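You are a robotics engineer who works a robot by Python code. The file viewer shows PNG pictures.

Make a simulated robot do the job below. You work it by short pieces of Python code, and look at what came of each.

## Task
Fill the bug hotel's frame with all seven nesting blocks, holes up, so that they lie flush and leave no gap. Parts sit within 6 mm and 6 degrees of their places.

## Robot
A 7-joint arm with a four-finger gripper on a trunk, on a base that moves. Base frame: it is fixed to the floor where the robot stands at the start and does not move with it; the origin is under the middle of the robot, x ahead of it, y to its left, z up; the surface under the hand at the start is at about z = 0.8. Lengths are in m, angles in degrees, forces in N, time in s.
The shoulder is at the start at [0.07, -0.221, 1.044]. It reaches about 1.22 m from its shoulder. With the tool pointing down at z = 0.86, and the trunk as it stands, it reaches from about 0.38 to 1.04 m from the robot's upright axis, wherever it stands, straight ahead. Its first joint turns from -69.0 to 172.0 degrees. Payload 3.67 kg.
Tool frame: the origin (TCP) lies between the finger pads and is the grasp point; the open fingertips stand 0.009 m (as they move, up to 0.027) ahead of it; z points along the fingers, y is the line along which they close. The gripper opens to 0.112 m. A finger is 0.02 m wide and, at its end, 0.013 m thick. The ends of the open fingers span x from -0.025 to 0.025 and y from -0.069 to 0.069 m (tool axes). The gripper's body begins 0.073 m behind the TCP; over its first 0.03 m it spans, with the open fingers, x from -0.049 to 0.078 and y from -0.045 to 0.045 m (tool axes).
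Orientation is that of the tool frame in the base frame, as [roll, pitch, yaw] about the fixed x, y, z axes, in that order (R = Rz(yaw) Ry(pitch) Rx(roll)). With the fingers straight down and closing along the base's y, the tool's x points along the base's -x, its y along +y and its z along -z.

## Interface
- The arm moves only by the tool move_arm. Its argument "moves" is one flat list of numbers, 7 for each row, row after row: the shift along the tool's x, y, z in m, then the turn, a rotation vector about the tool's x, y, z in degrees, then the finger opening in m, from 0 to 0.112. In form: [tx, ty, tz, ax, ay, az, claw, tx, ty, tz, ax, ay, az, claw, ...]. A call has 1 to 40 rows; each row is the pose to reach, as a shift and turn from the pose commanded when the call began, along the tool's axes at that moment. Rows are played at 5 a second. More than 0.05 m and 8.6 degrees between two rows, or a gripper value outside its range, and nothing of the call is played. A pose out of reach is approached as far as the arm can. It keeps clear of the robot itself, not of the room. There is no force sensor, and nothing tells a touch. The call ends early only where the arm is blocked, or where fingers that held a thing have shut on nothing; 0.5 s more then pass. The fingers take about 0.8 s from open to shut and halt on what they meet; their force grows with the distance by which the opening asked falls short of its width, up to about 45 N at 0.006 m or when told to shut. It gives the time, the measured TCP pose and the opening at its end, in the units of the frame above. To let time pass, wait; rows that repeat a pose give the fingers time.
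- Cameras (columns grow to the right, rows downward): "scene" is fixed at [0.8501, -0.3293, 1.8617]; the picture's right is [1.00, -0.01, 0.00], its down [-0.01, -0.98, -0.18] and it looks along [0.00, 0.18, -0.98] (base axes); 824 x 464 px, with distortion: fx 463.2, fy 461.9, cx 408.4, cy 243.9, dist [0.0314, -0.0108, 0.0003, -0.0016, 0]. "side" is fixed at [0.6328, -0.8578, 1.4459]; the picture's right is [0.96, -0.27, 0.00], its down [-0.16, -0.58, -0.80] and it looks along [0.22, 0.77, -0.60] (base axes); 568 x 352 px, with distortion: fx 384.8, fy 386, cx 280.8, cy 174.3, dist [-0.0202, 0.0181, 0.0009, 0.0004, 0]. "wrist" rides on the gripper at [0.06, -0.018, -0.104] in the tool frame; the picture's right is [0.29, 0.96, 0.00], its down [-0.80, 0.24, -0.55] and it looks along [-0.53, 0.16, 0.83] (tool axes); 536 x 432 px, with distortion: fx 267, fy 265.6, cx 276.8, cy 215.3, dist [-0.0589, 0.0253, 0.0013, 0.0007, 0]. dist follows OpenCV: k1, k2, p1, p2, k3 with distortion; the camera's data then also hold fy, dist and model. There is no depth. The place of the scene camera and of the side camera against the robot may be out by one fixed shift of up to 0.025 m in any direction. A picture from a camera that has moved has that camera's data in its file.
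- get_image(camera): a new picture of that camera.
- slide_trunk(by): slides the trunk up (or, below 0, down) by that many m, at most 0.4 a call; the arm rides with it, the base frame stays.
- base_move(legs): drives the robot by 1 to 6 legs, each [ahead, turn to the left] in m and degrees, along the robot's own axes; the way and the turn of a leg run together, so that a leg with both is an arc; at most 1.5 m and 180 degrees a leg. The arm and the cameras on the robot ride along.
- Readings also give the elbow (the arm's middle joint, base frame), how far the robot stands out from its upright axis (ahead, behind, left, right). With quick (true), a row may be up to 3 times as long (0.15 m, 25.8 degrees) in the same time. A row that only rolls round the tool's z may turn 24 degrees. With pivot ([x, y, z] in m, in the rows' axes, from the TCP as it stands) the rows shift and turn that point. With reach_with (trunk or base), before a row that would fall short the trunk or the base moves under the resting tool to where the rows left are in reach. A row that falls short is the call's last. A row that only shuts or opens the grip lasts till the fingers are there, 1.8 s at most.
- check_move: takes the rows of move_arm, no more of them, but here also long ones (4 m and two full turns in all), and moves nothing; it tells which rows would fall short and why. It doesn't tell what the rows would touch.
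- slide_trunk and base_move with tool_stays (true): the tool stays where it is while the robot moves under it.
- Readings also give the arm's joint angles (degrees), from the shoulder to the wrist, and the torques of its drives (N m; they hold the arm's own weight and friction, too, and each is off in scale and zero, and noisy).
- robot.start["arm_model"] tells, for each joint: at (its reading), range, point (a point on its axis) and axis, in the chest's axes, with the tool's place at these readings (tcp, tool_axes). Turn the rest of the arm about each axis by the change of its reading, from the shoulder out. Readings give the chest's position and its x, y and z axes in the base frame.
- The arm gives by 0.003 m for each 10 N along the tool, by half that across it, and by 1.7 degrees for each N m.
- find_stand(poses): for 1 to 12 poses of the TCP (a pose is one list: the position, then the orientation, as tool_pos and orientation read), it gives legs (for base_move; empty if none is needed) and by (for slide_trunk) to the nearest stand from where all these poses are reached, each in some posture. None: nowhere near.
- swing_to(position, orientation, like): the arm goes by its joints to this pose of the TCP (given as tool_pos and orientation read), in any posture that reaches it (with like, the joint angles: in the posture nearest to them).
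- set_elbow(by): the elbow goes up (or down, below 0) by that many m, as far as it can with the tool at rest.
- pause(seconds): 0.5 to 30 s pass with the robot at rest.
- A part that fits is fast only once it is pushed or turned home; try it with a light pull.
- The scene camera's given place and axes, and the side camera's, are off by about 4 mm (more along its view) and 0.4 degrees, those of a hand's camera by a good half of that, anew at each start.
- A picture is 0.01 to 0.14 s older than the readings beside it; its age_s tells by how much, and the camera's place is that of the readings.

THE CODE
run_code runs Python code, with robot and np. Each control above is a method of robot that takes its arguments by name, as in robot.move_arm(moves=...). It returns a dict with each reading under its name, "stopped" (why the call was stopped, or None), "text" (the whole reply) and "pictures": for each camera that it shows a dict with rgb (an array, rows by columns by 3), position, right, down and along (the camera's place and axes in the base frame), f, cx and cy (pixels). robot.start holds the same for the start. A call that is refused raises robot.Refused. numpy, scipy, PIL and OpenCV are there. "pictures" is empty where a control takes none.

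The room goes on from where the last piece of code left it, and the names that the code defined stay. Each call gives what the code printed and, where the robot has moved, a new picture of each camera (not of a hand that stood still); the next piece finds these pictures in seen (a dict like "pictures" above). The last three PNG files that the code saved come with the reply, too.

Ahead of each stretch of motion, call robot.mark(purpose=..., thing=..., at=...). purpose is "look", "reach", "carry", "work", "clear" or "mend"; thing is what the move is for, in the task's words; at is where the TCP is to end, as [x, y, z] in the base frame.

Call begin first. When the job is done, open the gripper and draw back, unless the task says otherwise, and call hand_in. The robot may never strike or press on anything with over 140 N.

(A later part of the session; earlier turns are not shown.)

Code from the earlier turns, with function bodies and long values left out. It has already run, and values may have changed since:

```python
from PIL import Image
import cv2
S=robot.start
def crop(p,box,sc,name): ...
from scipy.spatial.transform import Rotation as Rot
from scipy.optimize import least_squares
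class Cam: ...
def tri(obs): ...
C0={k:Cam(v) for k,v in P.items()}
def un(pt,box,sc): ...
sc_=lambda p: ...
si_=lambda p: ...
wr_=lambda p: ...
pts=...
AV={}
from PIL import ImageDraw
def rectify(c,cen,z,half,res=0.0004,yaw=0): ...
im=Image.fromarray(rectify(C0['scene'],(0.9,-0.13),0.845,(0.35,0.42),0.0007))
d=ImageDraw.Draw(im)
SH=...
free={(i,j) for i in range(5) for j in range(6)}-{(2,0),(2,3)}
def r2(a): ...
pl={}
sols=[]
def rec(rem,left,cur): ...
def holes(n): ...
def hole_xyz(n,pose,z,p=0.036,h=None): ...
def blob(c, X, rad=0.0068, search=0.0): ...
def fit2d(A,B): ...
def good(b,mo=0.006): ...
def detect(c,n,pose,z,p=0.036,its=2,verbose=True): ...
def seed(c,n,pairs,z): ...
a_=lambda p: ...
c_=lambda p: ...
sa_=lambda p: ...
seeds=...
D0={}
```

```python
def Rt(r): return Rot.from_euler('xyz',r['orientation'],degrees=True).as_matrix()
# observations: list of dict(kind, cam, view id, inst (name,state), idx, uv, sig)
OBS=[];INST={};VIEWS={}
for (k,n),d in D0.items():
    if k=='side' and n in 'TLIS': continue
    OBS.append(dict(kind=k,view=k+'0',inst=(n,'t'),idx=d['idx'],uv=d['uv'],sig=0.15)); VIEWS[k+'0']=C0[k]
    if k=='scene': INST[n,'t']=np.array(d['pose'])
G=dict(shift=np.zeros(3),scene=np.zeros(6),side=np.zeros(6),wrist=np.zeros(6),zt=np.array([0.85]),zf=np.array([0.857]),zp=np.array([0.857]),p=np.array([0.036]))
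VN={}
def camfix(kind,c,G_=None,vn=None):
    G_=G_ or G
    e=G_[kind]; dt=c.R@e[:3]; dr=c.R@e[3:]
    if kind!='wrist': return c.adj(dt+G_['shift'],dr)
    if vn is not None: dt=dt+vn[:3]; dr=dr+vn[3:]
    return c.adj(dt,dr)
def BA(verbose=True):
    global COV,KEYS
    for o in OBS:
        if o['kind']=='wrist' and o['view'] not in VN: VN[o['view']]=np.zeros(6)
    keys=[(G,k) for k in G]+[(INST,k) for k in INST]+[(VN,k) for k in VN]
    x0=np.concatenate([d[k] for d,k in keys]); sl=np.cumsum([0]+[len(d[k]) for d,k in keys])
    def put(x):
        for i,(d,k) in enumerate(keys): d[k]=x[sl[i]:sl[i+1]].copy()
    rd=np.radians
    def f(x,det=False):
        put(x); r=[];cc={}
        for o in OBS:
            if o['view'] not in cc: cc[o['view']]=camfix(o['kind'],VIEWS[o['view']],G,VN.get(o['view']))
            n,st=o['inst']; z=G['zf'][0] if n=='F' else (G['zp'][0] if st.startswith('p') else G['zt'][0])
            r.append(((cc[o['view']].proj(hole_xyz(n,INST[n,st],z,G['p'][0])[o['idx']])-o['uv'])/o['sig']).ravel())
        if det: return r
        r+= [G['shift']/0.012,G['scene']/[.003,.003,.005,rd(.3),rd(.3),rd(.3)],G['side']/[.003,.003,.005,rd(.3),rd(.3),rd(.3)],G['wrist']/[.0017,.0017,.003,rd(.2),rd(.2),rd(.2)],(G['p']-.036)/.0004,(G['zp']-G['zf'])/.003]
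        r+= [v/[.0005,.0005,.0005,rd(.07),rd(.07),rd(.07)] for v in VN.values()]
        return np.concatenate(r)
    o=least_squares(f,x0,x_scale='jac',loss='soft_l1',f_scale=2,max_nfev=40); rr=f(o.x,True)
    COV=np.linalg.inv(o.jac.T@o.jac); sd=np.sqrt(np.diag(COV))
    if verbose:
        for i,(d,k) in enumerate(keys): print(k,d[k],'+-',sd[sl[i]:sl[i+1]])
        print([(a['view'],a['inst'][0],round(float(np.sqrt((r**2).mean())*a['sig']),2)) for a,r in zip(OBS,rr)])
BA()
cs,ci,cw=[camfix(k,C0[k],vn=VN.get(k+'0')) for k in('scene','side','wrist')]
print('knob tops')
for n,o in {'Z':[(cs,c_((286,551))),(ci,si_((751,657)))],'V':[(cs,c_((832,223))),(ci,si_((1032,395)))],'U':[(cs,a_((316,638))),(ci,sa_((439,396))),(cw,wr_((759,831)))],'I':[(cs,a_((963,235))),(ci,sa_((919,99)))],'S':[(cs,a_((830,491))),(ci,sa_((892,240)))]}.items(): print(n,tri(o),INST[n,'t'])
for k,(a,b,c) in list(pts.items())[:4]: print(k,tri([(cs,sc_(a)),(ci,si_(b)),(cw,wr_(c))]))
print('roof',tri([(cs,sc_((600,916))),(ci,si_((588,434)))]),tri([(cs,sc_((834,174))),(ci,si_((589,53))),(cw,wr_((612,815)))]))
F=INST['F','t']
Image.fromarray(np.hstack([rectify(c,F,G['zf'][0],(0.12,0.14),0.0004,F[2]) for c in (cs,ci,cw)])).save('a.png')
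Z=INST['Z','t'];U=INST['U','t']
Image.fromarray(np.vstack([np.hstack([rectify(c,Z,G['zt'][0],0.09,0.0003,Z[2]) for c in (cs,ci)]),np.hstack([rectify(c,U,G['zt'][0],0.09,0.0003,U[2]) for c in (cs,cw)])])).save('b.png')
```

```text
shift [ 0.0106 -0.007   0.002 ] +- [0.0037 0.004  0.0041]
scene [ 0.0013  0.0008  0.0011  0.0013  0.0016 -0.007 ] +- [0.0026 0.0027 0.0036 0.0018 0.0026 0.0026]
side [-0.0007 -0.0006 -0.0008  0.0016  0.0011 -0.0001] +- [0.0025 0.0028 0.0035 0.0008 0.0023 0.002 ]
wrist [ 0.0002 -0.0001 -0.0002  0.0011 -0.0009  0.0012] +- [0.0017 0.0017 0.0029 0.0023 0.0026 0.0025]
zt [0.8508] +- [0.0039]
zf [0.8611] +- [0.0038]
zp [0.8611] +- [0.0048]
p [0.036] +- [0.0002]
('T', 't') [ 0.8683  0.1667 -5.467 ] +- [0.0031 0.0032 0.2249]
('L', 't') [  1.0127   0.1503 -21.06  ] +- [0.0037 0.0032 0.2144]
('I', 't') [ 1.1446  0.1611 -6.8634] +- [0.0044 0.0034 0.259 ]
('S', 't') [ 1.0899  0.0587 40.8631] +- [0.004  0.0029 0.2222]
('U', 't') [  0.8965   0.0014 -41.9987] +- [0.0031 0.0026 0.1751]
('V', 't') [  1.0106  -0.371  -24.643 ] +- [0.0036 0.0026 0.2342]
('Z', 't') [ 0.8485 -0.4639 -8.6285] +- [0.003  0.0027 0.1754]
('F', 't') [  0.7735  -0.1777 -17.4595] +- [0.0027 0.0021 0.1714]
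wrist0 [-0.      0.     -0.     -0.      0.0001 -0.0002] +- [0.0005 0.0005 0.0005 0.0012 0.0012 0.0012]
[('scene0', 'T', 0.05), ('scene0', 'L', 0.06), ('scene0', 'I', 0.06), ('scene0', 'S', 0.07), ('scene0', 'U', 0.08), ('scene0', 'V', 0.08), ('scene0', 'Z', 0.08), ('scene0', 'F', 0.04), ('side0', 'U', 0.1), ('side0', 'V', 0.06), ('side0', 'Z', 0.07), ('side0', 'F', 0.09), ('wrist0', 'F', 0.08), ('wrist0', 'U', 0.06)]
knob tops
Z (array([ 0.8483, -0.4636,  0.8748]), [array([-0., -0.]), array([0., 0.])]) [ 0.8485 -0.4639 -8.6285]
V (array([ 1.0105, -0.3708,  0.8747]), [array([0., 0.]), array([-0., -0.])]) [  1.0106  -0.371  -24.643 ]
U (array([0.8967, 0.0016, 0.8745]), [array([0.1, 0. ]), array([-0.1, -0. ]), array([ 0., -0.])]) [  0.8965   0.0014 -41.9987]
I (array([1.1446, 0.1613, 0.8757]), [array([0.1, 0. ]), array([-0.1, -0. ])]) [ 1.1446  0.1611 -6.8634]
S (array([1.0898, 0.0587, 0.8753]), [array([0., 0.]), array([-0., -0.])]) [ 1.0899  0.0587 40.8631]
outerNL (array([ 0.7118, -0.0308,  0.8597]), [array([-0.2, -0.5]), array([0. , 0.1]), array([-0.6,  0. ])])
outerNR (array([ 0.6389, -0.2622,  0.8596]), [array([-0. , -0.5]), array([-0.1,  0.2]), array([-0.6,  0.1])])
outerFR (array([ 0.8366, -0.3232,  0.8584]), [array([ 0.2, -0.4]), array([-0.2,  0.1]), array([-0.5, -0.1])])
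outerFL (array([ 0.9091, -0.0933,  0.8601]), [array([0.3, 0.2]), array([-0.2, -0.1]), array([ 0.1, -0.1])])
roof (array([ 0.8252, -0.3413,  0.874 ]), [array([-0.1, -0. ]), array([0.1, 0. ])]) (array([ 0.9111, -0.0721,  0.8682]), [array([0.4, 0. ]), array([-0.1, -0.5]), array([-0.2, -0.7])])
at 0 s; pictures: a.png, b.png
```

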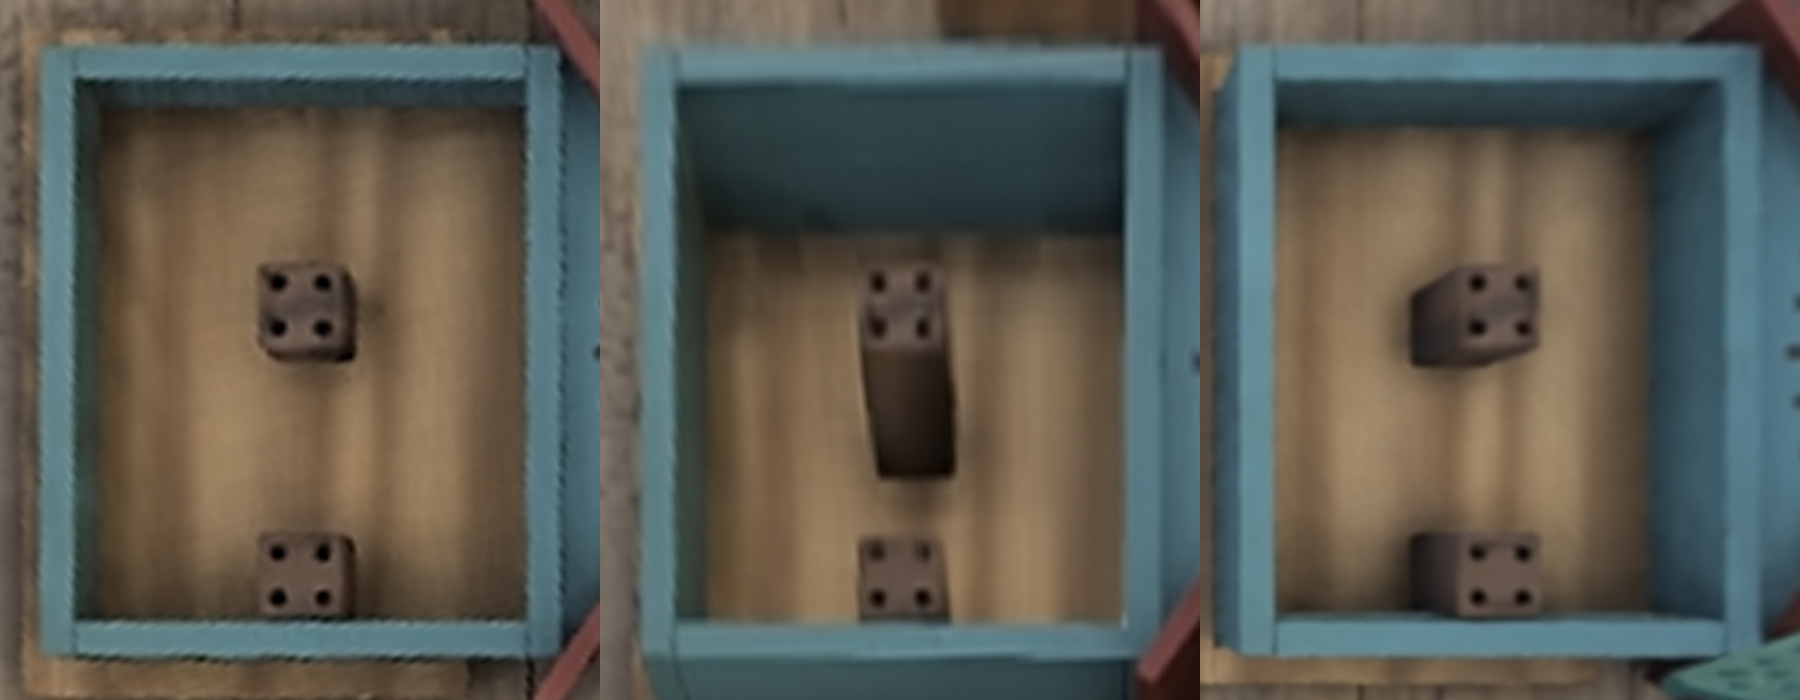

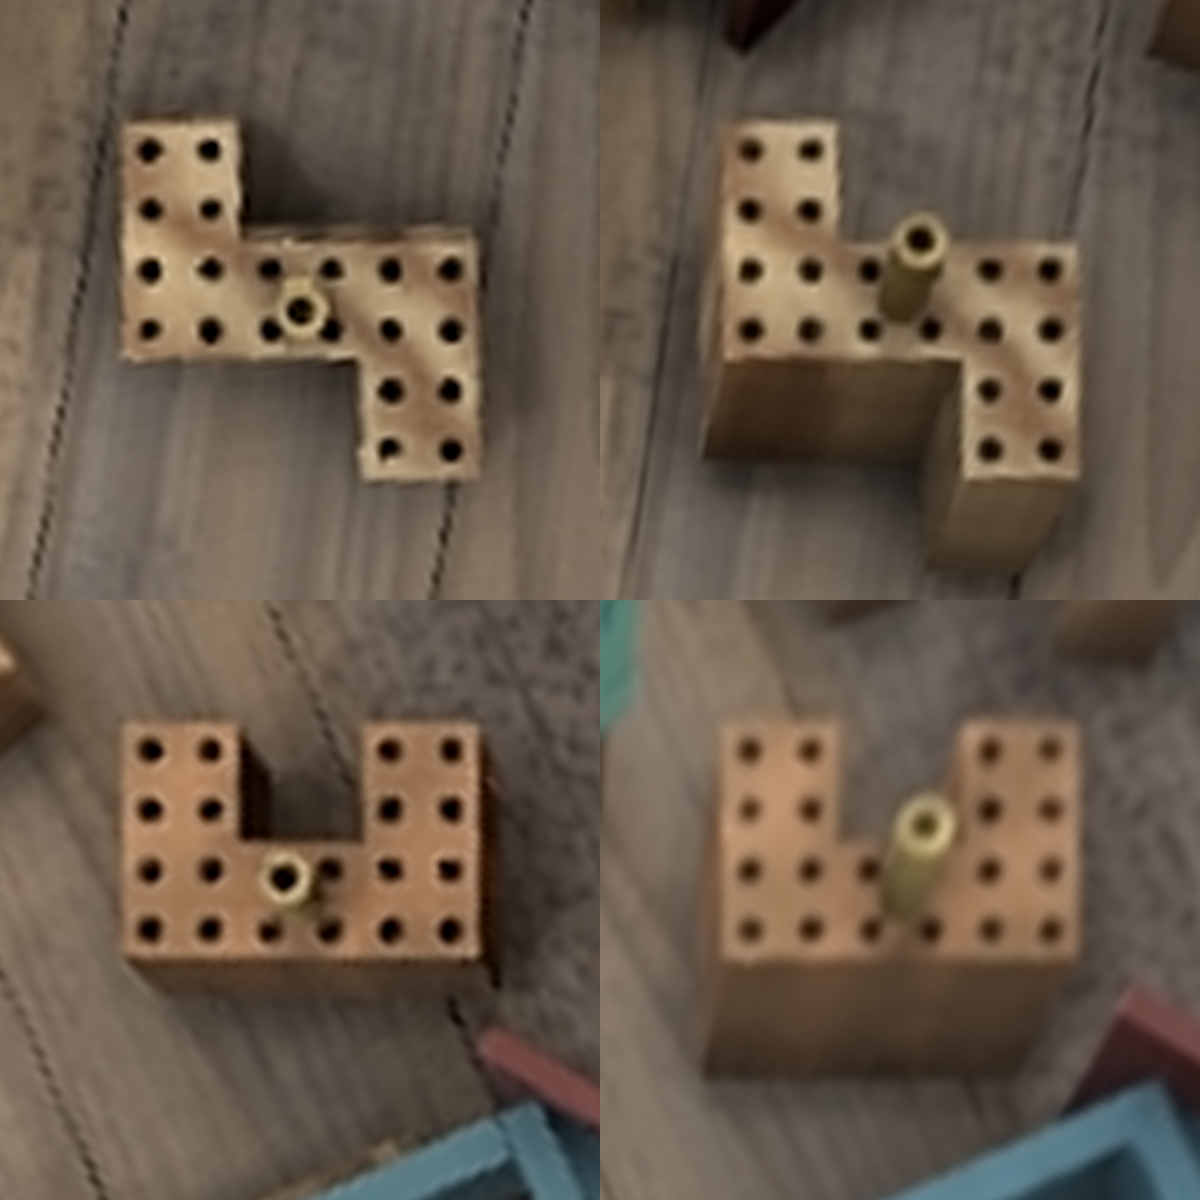

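```python
crop(AV['scene'].astype(np.uint8),(440,250,620,464),5,'a.png')
crop(AV['scene'].astype(np.uint8),(0,60,330,400),3,'b.png')
w=cs.plane([(564,120),(526,260),(500,355),(471,460)],0.80); print('back edge',w)
e=cs.plane([(368,63),(300,252),(225,458)],0.80); print('front edge',e)
nrm=r2(-17.5)@[1,0]
print(w[:,:2]@nrm,e[:,:2]@nrm,{n:round(float(INST[n,'t'][:2]@nrm),3) for n in 'TLISUVZ'})
SOL={n:(sols[0][n][1],np.array(sols[0][n][2],float)) for n in sols[0]}
def target(n,F=None):
    F=INST['F','t'] if F is None else F
    return np.r_[F[:2]+r2(F[2])@((SOL[n][1]-[2,2.5])*G['p'][0]),F[2]+SOL[n][0]]
for n in SOL: print(n,INST[n,'t'],target(n))
def Rpsi(psi): return Rot.from_euler('z',psi,degrees=True).as_matrix()@np.diag([-1.,1,-1])
def eul(psi): return list(Rot.from_matrix(Rpsi(psi)).as_euler('xyz',degrees=True))
poses=[[*INST[n,'t'][:2],0.88,*eul(-17)] for n in 'TLISVZ']+[[*target(n)[:2],0.89,*eul(-60)] for n in 'ZIL']+[[*INST['I','t'][:2],0.99,*eul(-17)]]
print(robot.find_stand(poses=[list(map(float,p)) for p in poses])['text'])
```

```text
back edge [[ 1.2474  0.1696  0.8   ]
 [ 1.138  -0.1776  0.8   ]
 [ 1.0692 -0.392   0.8   ]
 [ 0.9982 -0.6096  0.8   ]]
front edge [[ 0.7658  0.3231  0.8   ]
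 [ 0.6142 -0.1577  0.8   ]
 [ 0.4755 -0.6018  0.8   ]]
[1.1387 1.1387 1.1376 1.1354] [0.6332 0.6332 0.6345] {'T': 0.778, 'L': 0.921, 'I': 1.043, 'S': 1.022, 'U': 0.855, 'V': 1.075, 'Z': 0.949}
Z [ 0.8485 -0.4639 -8.6285] [ 0.723  -0.2184 72.5405]
I [ 1.1446  0.1611 -6.8634] [ 0.6995 -0.1733 72.5405]
L [  1.0127   0.1503 -21.06  ] [ 0.7662 -0.0811 72.5405]
U [  0.8965   0.0014 -41.9987] [  0.7897  -0.1262 162.5405]
S [ 1.0899  0.0587 40.8631] [  0.7863  -0.2572 -17.4595]
T [ 0.8683  0.1667 -5.467 ] [  0.8368  -0.2165 -17.4595]
V [  1.0106  -0.371  -24.643 ] [  0.8692  -0.1135 -17.4595]
legs: [[0.0, 36.9], [0.375, 0.0], [0.0, -36.9]]
by: 0.0
at 0 s; pictures: scene, wrist, side, a.png, b.png
```

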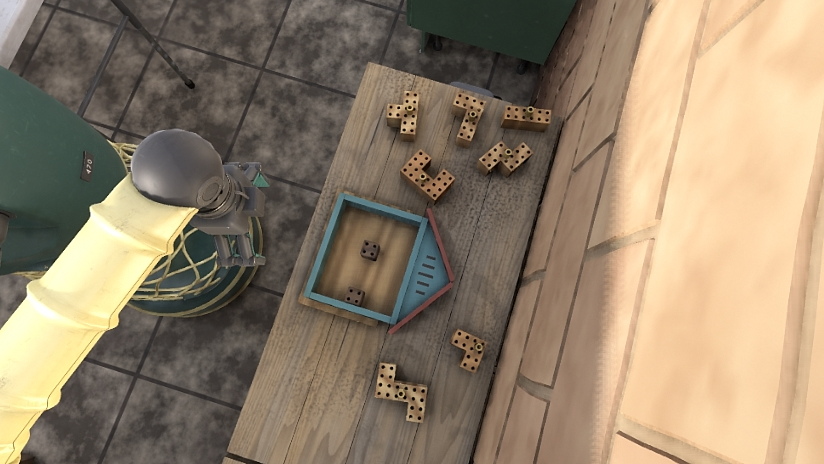

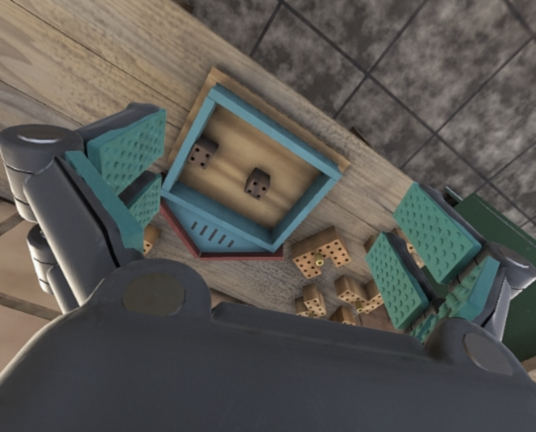

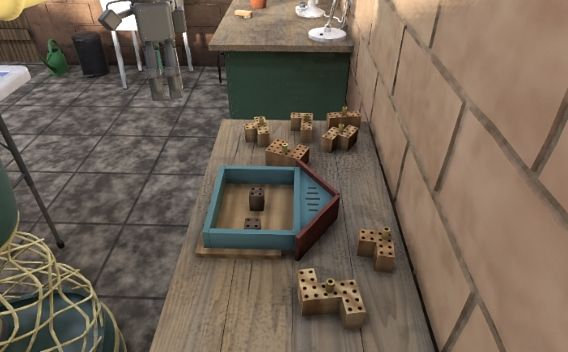

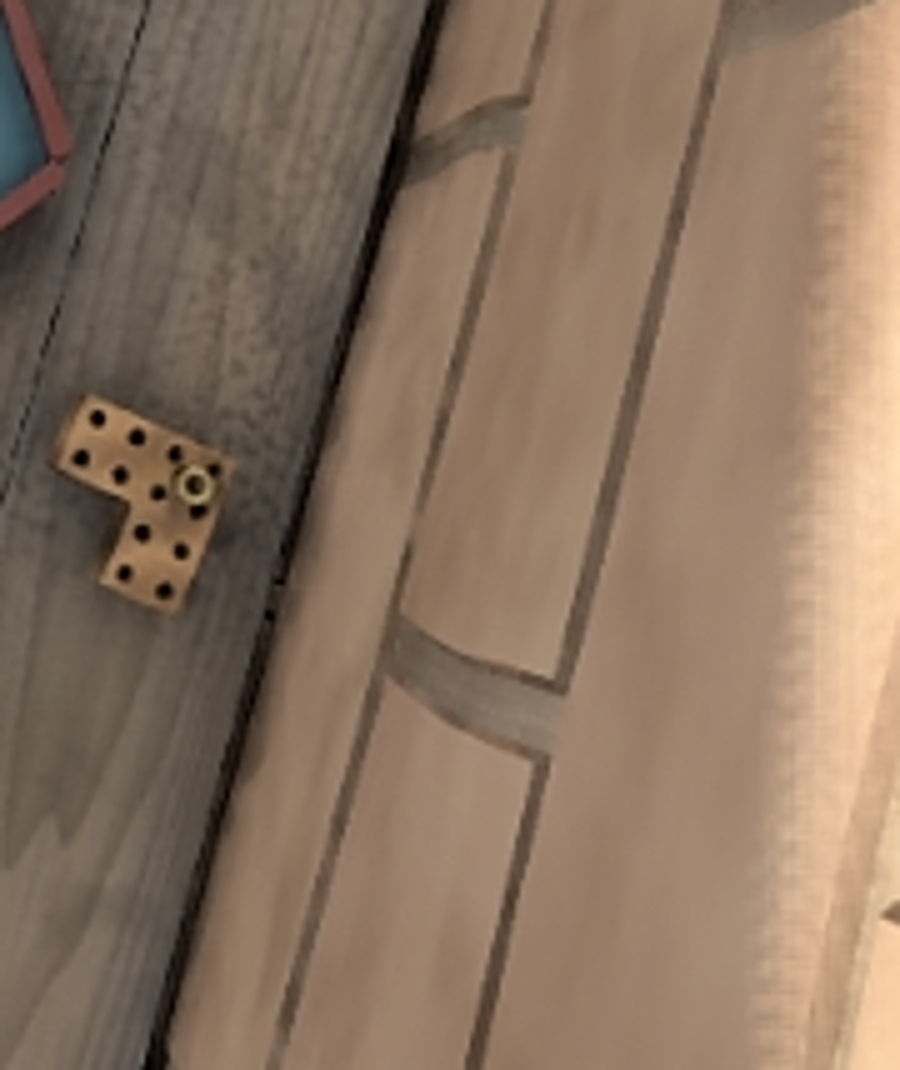

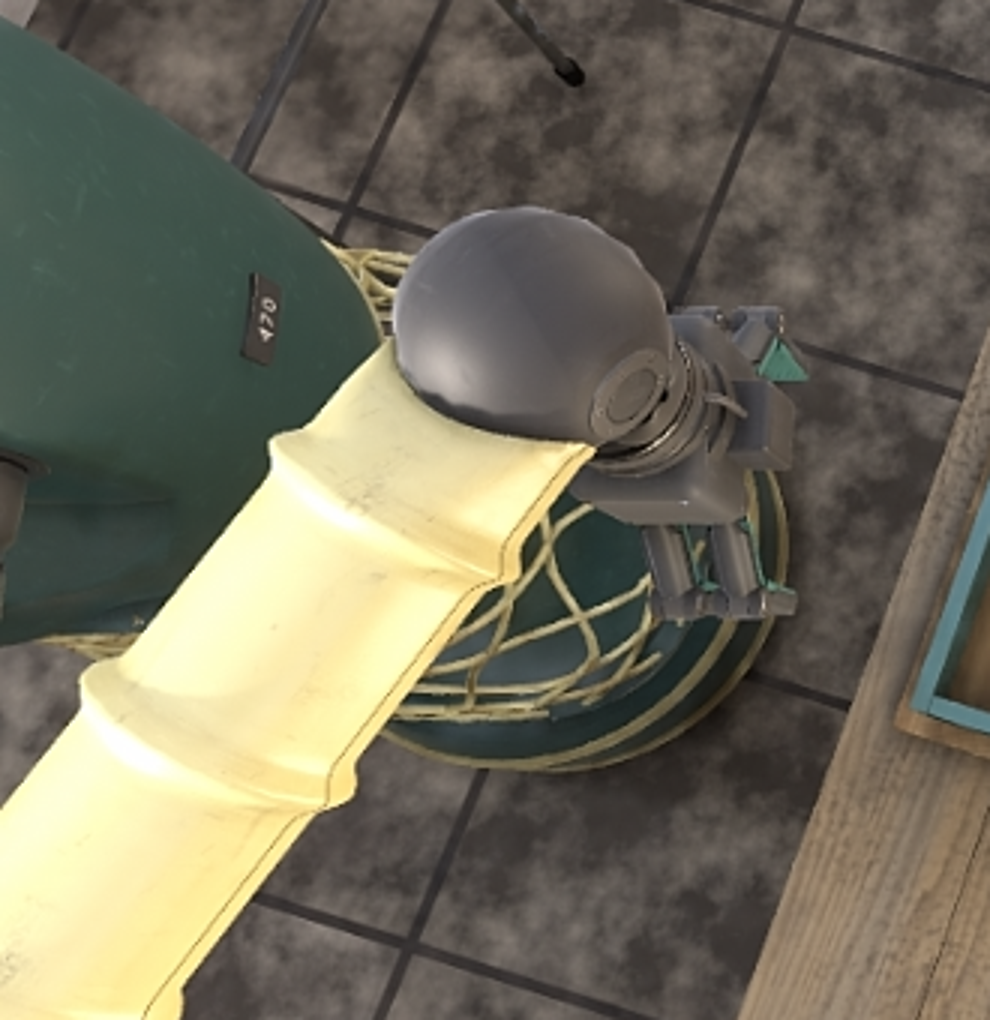

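```python
robot.mark(purpose='reach',thing='T-shaped nesting block',at=[0.825,-0.172,1.166])
r=robot.base_move(legs=[[0.205,0]])
print(r['text'])
```

```text
clock: 1.9
tool_pos: [0.8259, -0.1705, 1.1641]
orientation: [180.0, -0.1, -179.9]
finger_gap: 0.1119
joint angles: [141.8, 43.2, 64.1, 107.6, 127.7, 91.7, -123.7]
joint torques: [36.77, -10.95, 15.76, -10.24, 0.31, 0.65, 0.04]
elbow: [0.5386, -0.5515, 1.3506]
trunk travel left (down, up): [-0.492, 0.348]
robot x, y, heading: [0.2008, 0.0003, 0.3]
stands out: [0.678, 0.28, 0.3, 0.647]
chest position: [0.2057, 0.0002, 1.0455]
chest axes: [[1.0, 0.0019, -0.0009], [-0.0019, 1.0, 0.0006], [0.0009, -0.0006, 1.0]]
at 2 s; pictures: scene, wrist, side
```

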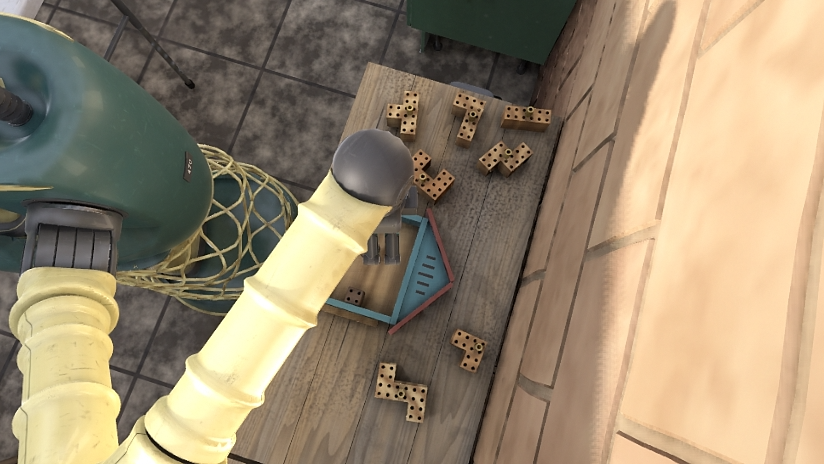

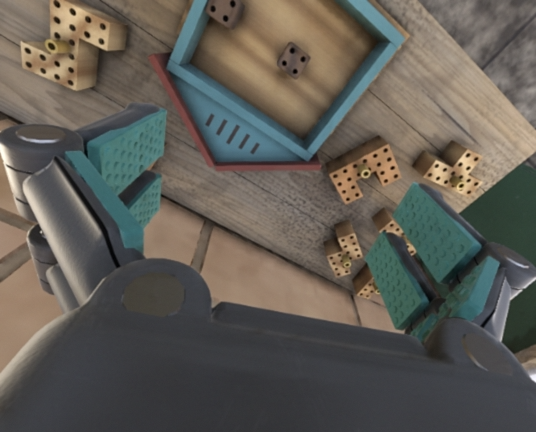

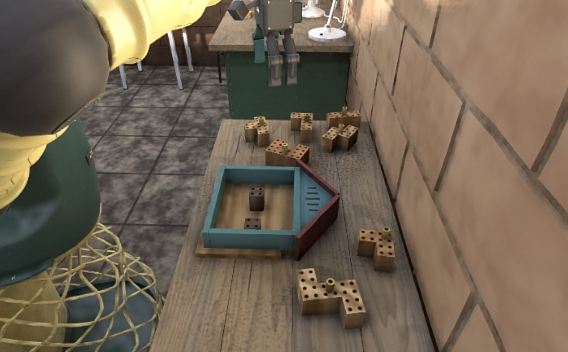

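```python
last=r
def snap(kind='wrist',n=5):
    ps=[robot.get_image(camera=kind)['pictures'][kind] for i in range(n)]
    c=Cam(ps[-1]); c.rgb=np.mean([p['rgb'].astype(float) for p in ps],0); return c
def zof(inst): return G['zf'][0] if inst[0]=='F' else (G['zp'][0] if inst[1].startswith('p') else G['zt'][0])
def addview(name,c,insts,kind='wrist',sig=0.15,minn=4):
    global OBS
    OBS=[o for o in OBS if o['view']!=name]
    VIEWS[name]=c; cf=camfix(kind,c)
    for i in insts:
        d=detect(cf,i[0],INST[i],zof(i))
        if d and len(d['idx'])>=minn and abs(d['p']-.036)<.0015: OBS.append(dict(kind=kind,view=name,inst=i,idx=d['idx'],uv=d['uv'],sig=sig))
addview('w1',snap(),[(n,'t') for n in 'FZUTS'])
BA()
# commanded pose bookkeeping
CMD=dict(p=np.array([0.8257,-0.1707,1.165]),R=Rpsi(0.0))
def psi_of(R): return np.degrees(np.arctan2(-R[1,0],-R[0,0]))
CMD['psi']=0.0; CMD['g']=0.112
def rows_of(poses):
    out=[]
    for p,R,g in poses:
        out+=list(CMD['R'].T@(np.array(p)-CMD['p']))+list(Rot.from_matrix(CMD['R'].T@R).as_rotvec(degrees=True))+[g]
    return [float(v) for v in out]
def play(poses,psi=None):
    global last
    last=robot.move_arm(moves=rows_of(poses))
    p,R,g=poses[-1]; CMD.update(p=np.array(p,float),R=R,g=g)
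    if psi is not None: CMD['psi']=psi
    print('stopped',last['stopped'],'pos',last['tool_pos'],'err mm',(np.array(last['tool_pos'])-CMD['p'])*1e3,'rot err',Rot.from_matrix(Rt(last)@R.T).as_rotvec(degrees=True),'gap',last['finger_gap'])
    print(' q',last['joint angles'],'tau',last['joint torques'],'chest',last['chest position'])
    if last['stopped'] or 'short' in last['text']: print(last['text'])
    return last
def path(wps,psi1,g1=None,v=0.04,w=7.5,blend=0.05,turn=(0,1),gr=(0,1),acc=0.012):
    # polyline with rounded corners; turn and grip spread over a share of the way
    W=[CMD['p']]+[np.array(p,float) for p in wps]; pts=[W[0]]
    for i in range(1,len(W)-1):
        a,b=W[i-1]-W[i],W[i+1]-W[i]; bl=blend[i-1] if hasattr(blend,'__len__') else blend
        ba,bb=bl if hasattr(bl,'__len__') else (bl,bl)
        A=W[i]+a*min(ba/np.linalg.norm(a),.99);B=W[i]+b*min(bb/np.linalg.norm(b),.99)
        pts+=[(1-t)**2*A+2*t*(1-t)*W[i]+t*t*B for t in np.linspace(0,1,20)]
    pts=np.array(pts+[W[-1]]); s=np.r_[0,np.cumsum(np.linalg.norm(np.diff(pts,axis=0),axis=1))]; L=s[-1]
    ss=np.linspace(0,L,600); ds=ss[1]
    def ramp(u,ab):
        x=np.clip((u-ab[0])/(ab[1]-ab[0]),0,1); k=.15
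        return np.where(x<k,x*x/(2*k),np.where(x>1-k,1-k-(1-x)**2/(2*k),x-k/2))/(1-k)
    psi=CMD['psi']+(psi1-CMD['psi'])*ramp(ss/L,turn)
    g1=CMD['g'] if g1 is None else g1; gg=CMD['g']+(g1-CMD['g'])*ramp(ss/L,gr)
    vm=np.minimum(v,w/(np.abs(np.gradient(psi,ds))+1e-9)); vm[0]=vm[-1]=0
    for i in range(1,600): vm[i]=min(vm[i],np.sqrt(vm[i-1]**2+2*acc*ds))
    for i in range(598,-1,-1): vm[i]=min(vm[i],np.sqrt(vm[i+1]**2+2*acc*.7*ds))
    t=np.r_[0,np.cumsum(2*ds/(vm[1:]+vm[:-1]))]; N=int(np.ceil(t[-1]))
    sk=np.interp(np.arange(1,N+1)/N*t[-1],t,ss)
    return [(np.array([np.interp(x,s,pts[:,j]) for j in range(3)]),Rpsi(np.interp(x,ss,psi)),float(np.interp(x,ss,gg))) for x in sk]
T=INST['T','t']
pp=path([[T[0],T[1]-0.01,1.0],[T[0],T[1],0.925]],-5.5,0.04,blend=[(0.2,0.07)],gr=(0,.8))
print(len(pp),robot.check_move(moves=rows_of(pp))['text'])
I=INST['I','t']
print(robot.check_move(moves=rows_of([([I[0],I[1],0.98],Rpsi(-97),.04),([I[0],I[1],0.88],Rpsi(-97),.04),([0.70,-0.173,0.97],Rpsi(-17),.04),([0.70,-0.173,0.89],Rpsi(-17),.04)]))['text'])
```

```text
F 5 / 8 [  0.7731  -0.1775 -17.4   ] pitch 35.92 res 0.11 r 3.06
Z 17 / 20 [ 0.8486 -0.4631 -8.475 ] pitch 35.96 res 0.11 r 3.50
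U 18 / 20 [  0.8959   0.0017 -41.9837] pitch 36.02 res 0.15 r 3.16
T 14 / 16 [ 0.8675  0.1672 -5.2921] pitch 36.08 res 0.14 r 3.13
S 11 / 16 [ 1.0892  0.0593 40.876 ] pitch 35.93 res 0.26 r 2.98
shift [ 0.0111 -0.0071  0.0016] +- [0.0033 0.0033 0.0039]
scene [ 0.0012  0.0012  0.0017  0.0015  0.001  -0.0078] +- [0.0024 0.0026 0.0033 0.0014 0.002  0.0023]
side [-0.0007 -0.001  -0.0005  0.0014  0.0005 -0.0008] +- [0.0024 0.0026 0.0033 0.0008 0.002  0.0018]
wrist [ 0.0002 -0.0001 -0.0002  0.0012 -0.0021  0.0009] +- [0.0017 0.0017 0.0029 0.0012 0.0015 0.0021]
zt [0.8511] +- [0.0031]
zf [0.8613] +- [0.003]
zp [0.8613] +- [0.0043]
p [0.036] +- [0.0001]
('T', 't') [ 0.8678  0.1658 -5.3498] +- [0.0025 0.0023 0.1665]
('L', 't') [  1.012    0.1496 -21.0099] +- [0.0027 0.0023 0.1996]
('I', 't') [ 1.1437  0.1604 -6.8214] +- [0.0029 0.0025 0.2461]
('S', 't') [ 1.0892  0.0581 40.89  ] +- [0.0028 0.0022 0.1778]
('U', 't') [  0.8961   0.0007 -41.9727] +- [0.0024 0.002  0.1479]
('V', 't') [  1.0104  -0.3711 -24.5873] +- [0.0025 0.002  0.2203]
('Z', 't') [ 0.8486 -0.4639 -8.5588] +- [0.0023 0.0021 0.1423]
('F', 't') [  0.7733  -0.1782 -17.4036] +- [0.0022 0.0018 0.1462]
wrist0 [-0.0001  0.     -0.      0.0001  0.0002  0.0002] +- [0.0005 0.0004 0.0004 0.001  0.0011 0.0009]
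w1 [ 0.     -0.      0.     -0.0003 -0.0001 -0.0004] +- [0.0005 0.0004 0.0004 0.001  0.001  0.0009]
[('scene0', 'T', 0.05), ('scene0', 'L', 0.06), ('scene0', 'I', 0.06), ('scene0', 'S', 0.07), ('scene0', 'U', 0.08), ('scene0', 'V', 0.09), ('scene0', 'Z', 0.08), ('scene0', 'F', 0.05), ('side0', 'U', 0.1), ('side0', 'V', 0.06), ('side0', 'Z', 0.07), ('side0', 'F', 0.1), ('wrist0', 'F', 0.08), ('wrist0', 'U', 0.06), ('w1', 'F', 0.09), ('w1', 'Z', 0.08), ('w1', 'U', 0.07), ('w1', 'T', 0.07), ('w1', 'S', 0.09)]
15 every row is in reach
every row is in reach
at 2 s; pictures: scene, wrist, side
```

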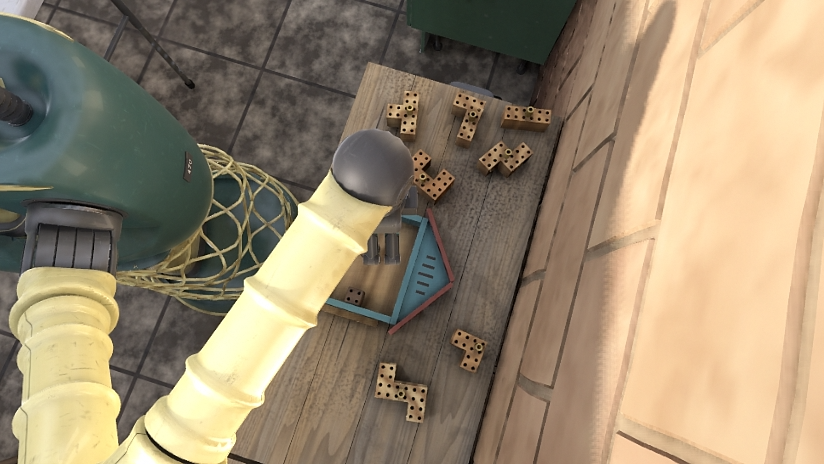

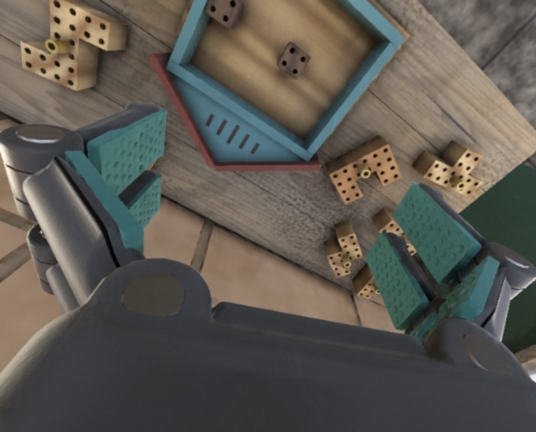

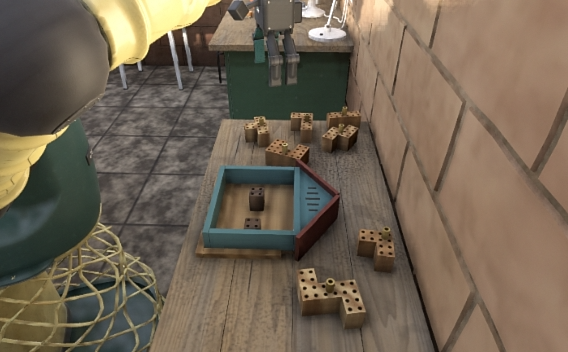

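```python
NAME={'T':'T-shaped nesting block','L':'L-shaped nesting block','I':'straight nesting block','S':'S-shaped nesting block','U':'U-shaped nesting block','V':'small corner nesting block','Z':'Z-shaped nesting block'}
fl=lambda p:[round(float(v),4) for v in p]
robot.mark(purpose='reach',thing=NAME['T'],at=fl([T[0],T[1],0.881]))
play(pp,-5.5)
c=snap(); addview('w2',c,[(n,'t') for n in 'TULSIF'])
BA()
def save(c,name='a.png',sc=2.5): Image.fromarray(np.clip(c.rgb,0,255).astype(np.uint8)).resize((int(c.rgb.shape[1]*sc),int(c.rgb.shape[0]*sc)),Image.BICUBIC).save(name)
save(c)
s2=snap('side'); crop(s2.rgb.astype(np.uint8),(210,40,330,160),8,'b.png')
```

```text
stopped None pos [0.8674, 0.1667, 0.9255] err mm [-0.3911  0.8826  0.5   ] rot err [-0.1991  0.0185  0.4   ] gap 0.0407
 q [123.6, 7.6, 62.2, 97.2, 123.0, 67.2, -100.4] tau [47.75, 10.33, 15.32, -10.28, 0.25, 0.4, 0.04] chest [0.2041, 0.0001, 1.0437]
T 8 / 16 [ 0.8674  0.1668 -5.4548] pitch 35.94 res 0.06 r 3.61
U 15 / 20 [  0.8956   0.0017 -42.0269] pitch 36.02 res 0.06 r 3.65
L 11 / 16 [  1.0118   0.1505 -20.8658] pitch 35.97 res 0.11 r 3.49
shift [ 0.012  -0.0071  0.0016] +- [0.0032 0.0031 0.0039]
scene [ 0.0012  0.0008  0.0013  0.0017  0.0004 -0.0088] +- [0.0024 0.0024 0.0031 0.0012 0.0016 0.0016]
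side [-0.0006 -0.0007 -0.0008  0.0013 -0.0005 -0.0013] +- [0.0023 0.0024 0.0031 0.0008 0.0014 0.0014]
wrist [ 0.0003  0.0001  0.0003  0.002  -0.001   0.    ] +- [0.0017 0.0017 0.0029 0.001  0.0011 0.0015]
zt [0.8501] +- [0.0026]
zf [0.8605] +- [0.0026]
zp [0.8605] +- [0.004]
p [0.036] +- [0.0001]
('T', 't') [ 0.8678  0.167  -5.3284] +- [0.0021 0.0018 0.1089]
('L', 't') [  1.0123   0.1509 -20.8786] +- [0.0021 0.0018 0.1322]
('I', 't') [ 1.1441  0.1618 -6.7705] +- [0.0022 0.0018 0.2266]
('S', 't') [ 1.0896  0.0593 40.9451] +- [0.0021 0.0018 0.1489]
('U', 't') [  0.8963   0.0017 -41.9051] +- [0.0021 0.0017 0.0979]
('V', 't') [  1.0112  -0.3705 -24.5279] +- [0.0021 0.0018 0.1966]
('Z', 't') [ 0.8492 -0.4636 -8.491 ] +- [0.0022 0.0018 0.0977]
('F', 't') [  0.7736  -0.1776 -17.3395] +- [0.0021 0.0017 0.1073]
wrist0 [-0.0002 -0.      0.0001  0.0001  0.0001  0.0001] +- [0.0004 0.0004 0.0004 0.001  0.001  0.0008]
w1 [ 0.      0.0003  0.     -0.0004 -0.0006 -0.0007] +- [0.0004 0.0004 0.0003 0.0008 0.0009 0.0008]
w2 [ 0.0001 -0.0002 -0.0002  0.0001  0.0007  0.0005] +- [0.0005 0.0005 0.0004 0.0009 0.0009 0.0008]
[('scene0', 'T', 0.05), ('scene0', 'L', 0.07), ('scene0', 'I', 0.06), ('scene0', 'S', 0.07), ('scene0', 'U', 0.08), ('scene0', 'V', 0.09), ('scene0', 'Z', 0.08), ('scene0', 'F', 0.05), ('side0', 'U', 0.1), ('side0', 'V', 0.06), ('side0', 'Z', 0.07), ('side0', 'F', 0.1), ('wrist0', 'F', 0.08), ('wrist0', 'U', 0.06), ('w1', 'F', 0.09), ('w1', 'Z', 0.08), ('w1', 'U', 0.08), ('w1', 'T', 0.07), ('w1', 'S', 0.09), ('w2', 'T', 0.07), ('w2', 'U', 0.07), ('w2', 'L', 0.07)]
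at 5 s; pictures: scene, wrist, side, a.png, b.png
```

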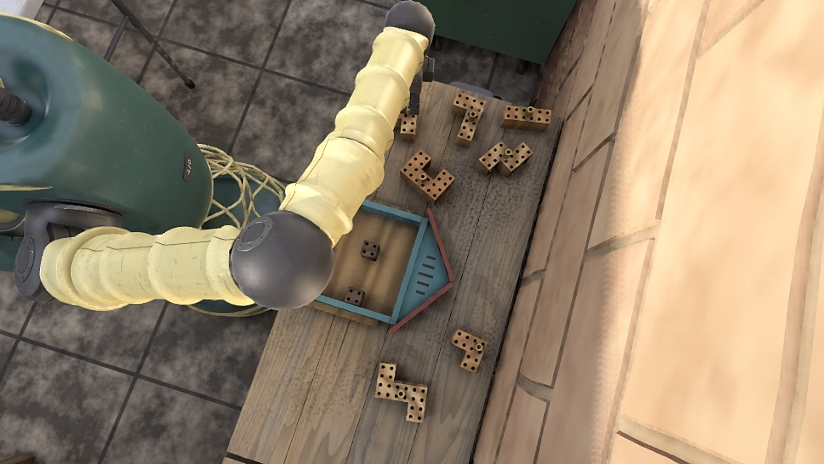

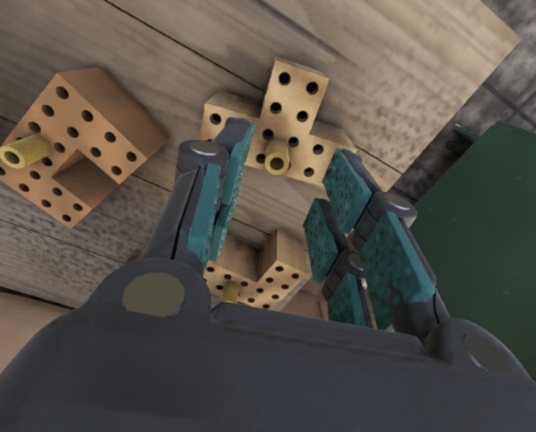

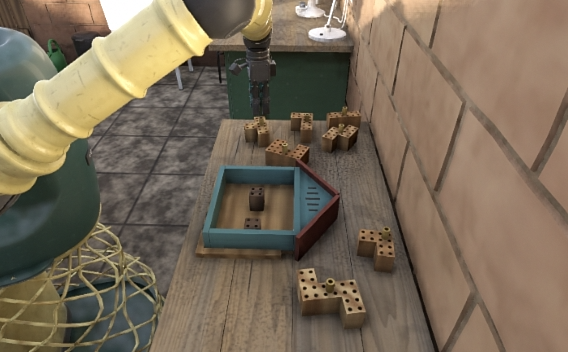

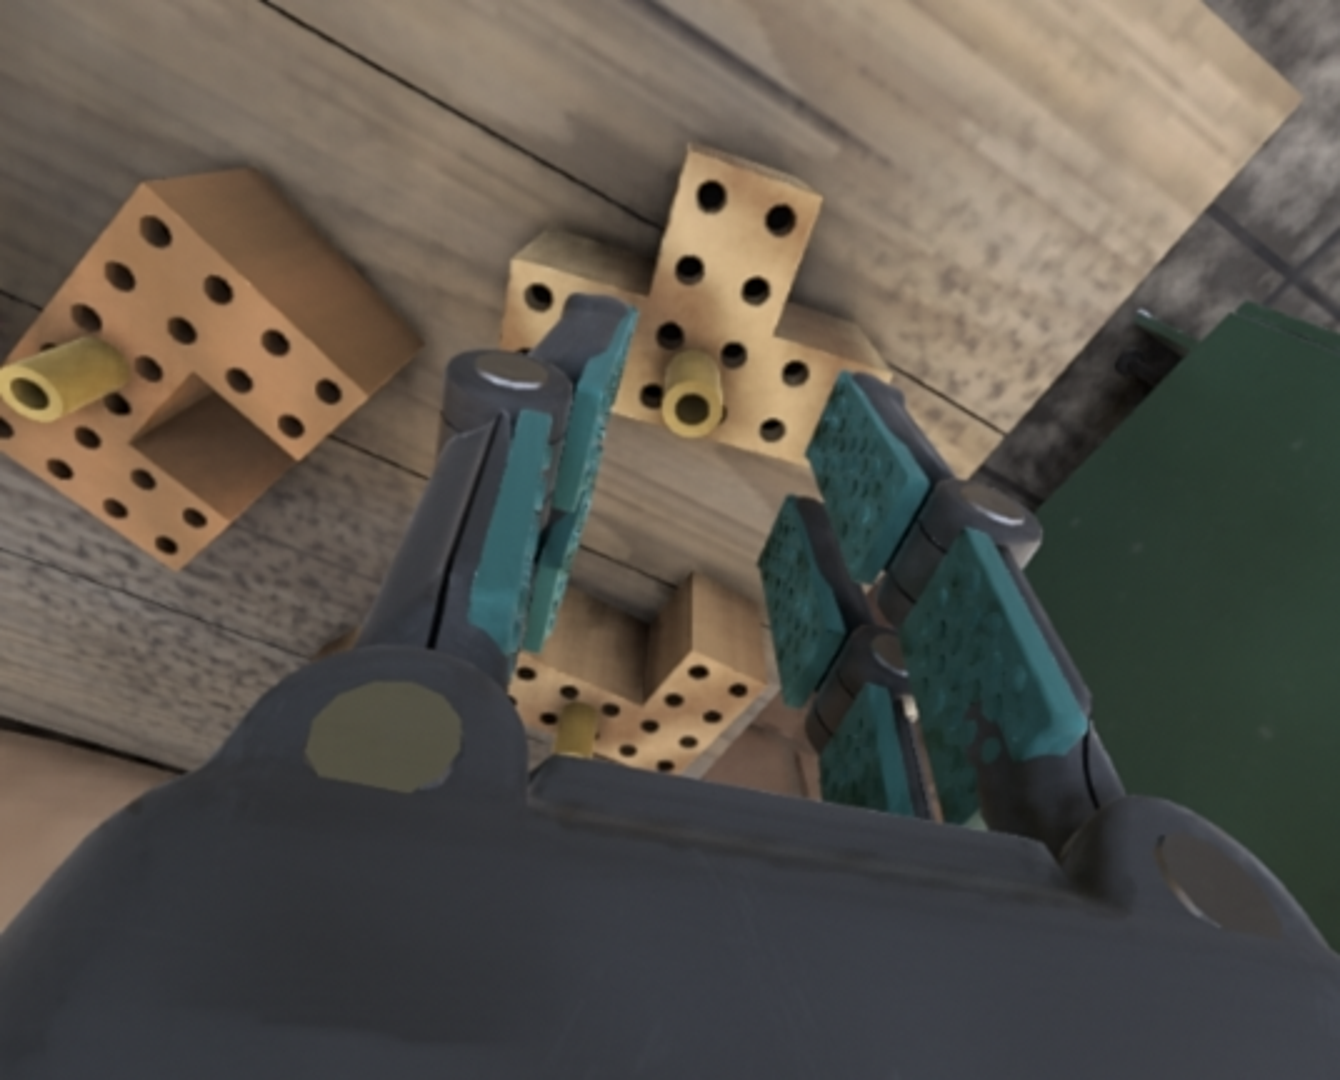

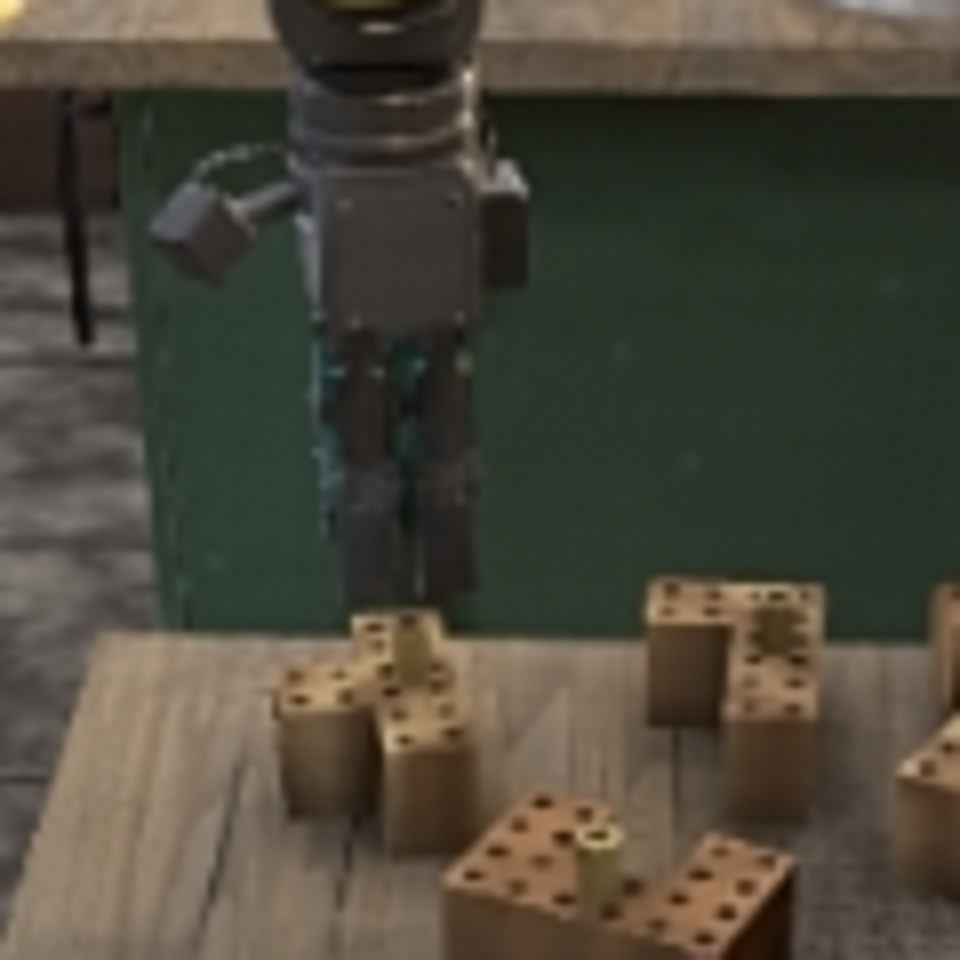

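```python
w_=lambda p:un(p,(0,0),2.5)
import copy
Rtc=Rt(last).T@c.R; print(Rt(last).T@(c.t-last['tool_pos'])); print(Rtc.T)
Rtc=Rot.from_matrix([Rt(last).T@c.R,Rt(S).T@C0['wrist'].R,Rt(r).T@VIEWS['w1'].R]).mean().as_matrix()
ttc=np.mean([Rt(a).T@(b.t-a['tool_pos']) for a,b in((last,c),(S,C0['wrist']),(r,VIEWS['w1']))],0); print(ttc)
ct=copy.copy(c); ct.R=Rtc; ct.t=ttc; ctf=camfix('wrist',ct)
def ony(uv,y):
    d=ctf.ray(w_(uv))[0]; return (ctf.t+d*(y-ctf.t[1])/d[1])*1e3
def onz(uv,z): return ctf.plane(w_(uv),z)[0]*1e3
for uv in [(841,372),(807,452),(787,496),(759,564)]: print(ony(uv,.02035),onz(uv,.0265))
print(onz((637,311),.0265))
for uv in [(1031,458),(983,536),(951,581),(913,648)]: print(ony(uv,.056),onz(uv,.009))
for uv in [(414,276),(409,388),(403,436),(399,523)]: print(ony(uv,-.056),onz(uv,.009))
cf=camfix('wrist',c,vn=VN['w2'])
Image.fromarray(np.hstack([rectify(cf,INST['T','t'],G['zt'][0]+dz,0.06,0.0002,INST['T','t'][2]) for dz in (0,.024)])).save('a.png')
crop(c.rgb.astype(np.uint8),(0,55,180,235),6,'b.png')
```

```text
[ 0.0617 -0.0176 -0.1047]
[[ 0.2866  0.9581  0.0008]
 [-0.7963  0.2386 -0.5559]
 [-0.5328  0.1587  0.8312]]
[ 0.0603 -0.0176 -0.1045]
[28.5195 20.35   12.8439] [24.8249 24.7389 26.5   ]
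[11.8369 20.35   12.384 ] [ 5.9848 24.9046 26.5   ]
[ 1.2476 20.35   12.8559] [-5.6191 24.7346 26.5   ]
[-15.7002  20.35    11.7582] [-25.342   25.1321  26.5   ]
[ 24.7702 -17.8533  26.5   ]
[26.8582 56.      1.987 ] [24.6575 60.836   9.    ]
[ 9.5952 56.      1.5386] [ 6.027  61.1671  9.    ]
[-2.4301 56.      2.4124] [-6.2969 60.5246  9.    ]
[-20.028   56.       0.8469] [-26.2494  61.6832   9.    ]
[ 23.2637 -56.      14.1019] [ 24.8557 -54.3327   9.    ]
[  1.4007 -56.      16.0496] [  4.8455 -53.7335   9.    ]
[ -8.3409 -56.      14.5713] [ -5.1281 -54.1865   9.    ]
[-30.2464 -56.      15.7215] [-25.1808 -53.833    9.    ]
at 5 s; pictures: a.png, b.png
```

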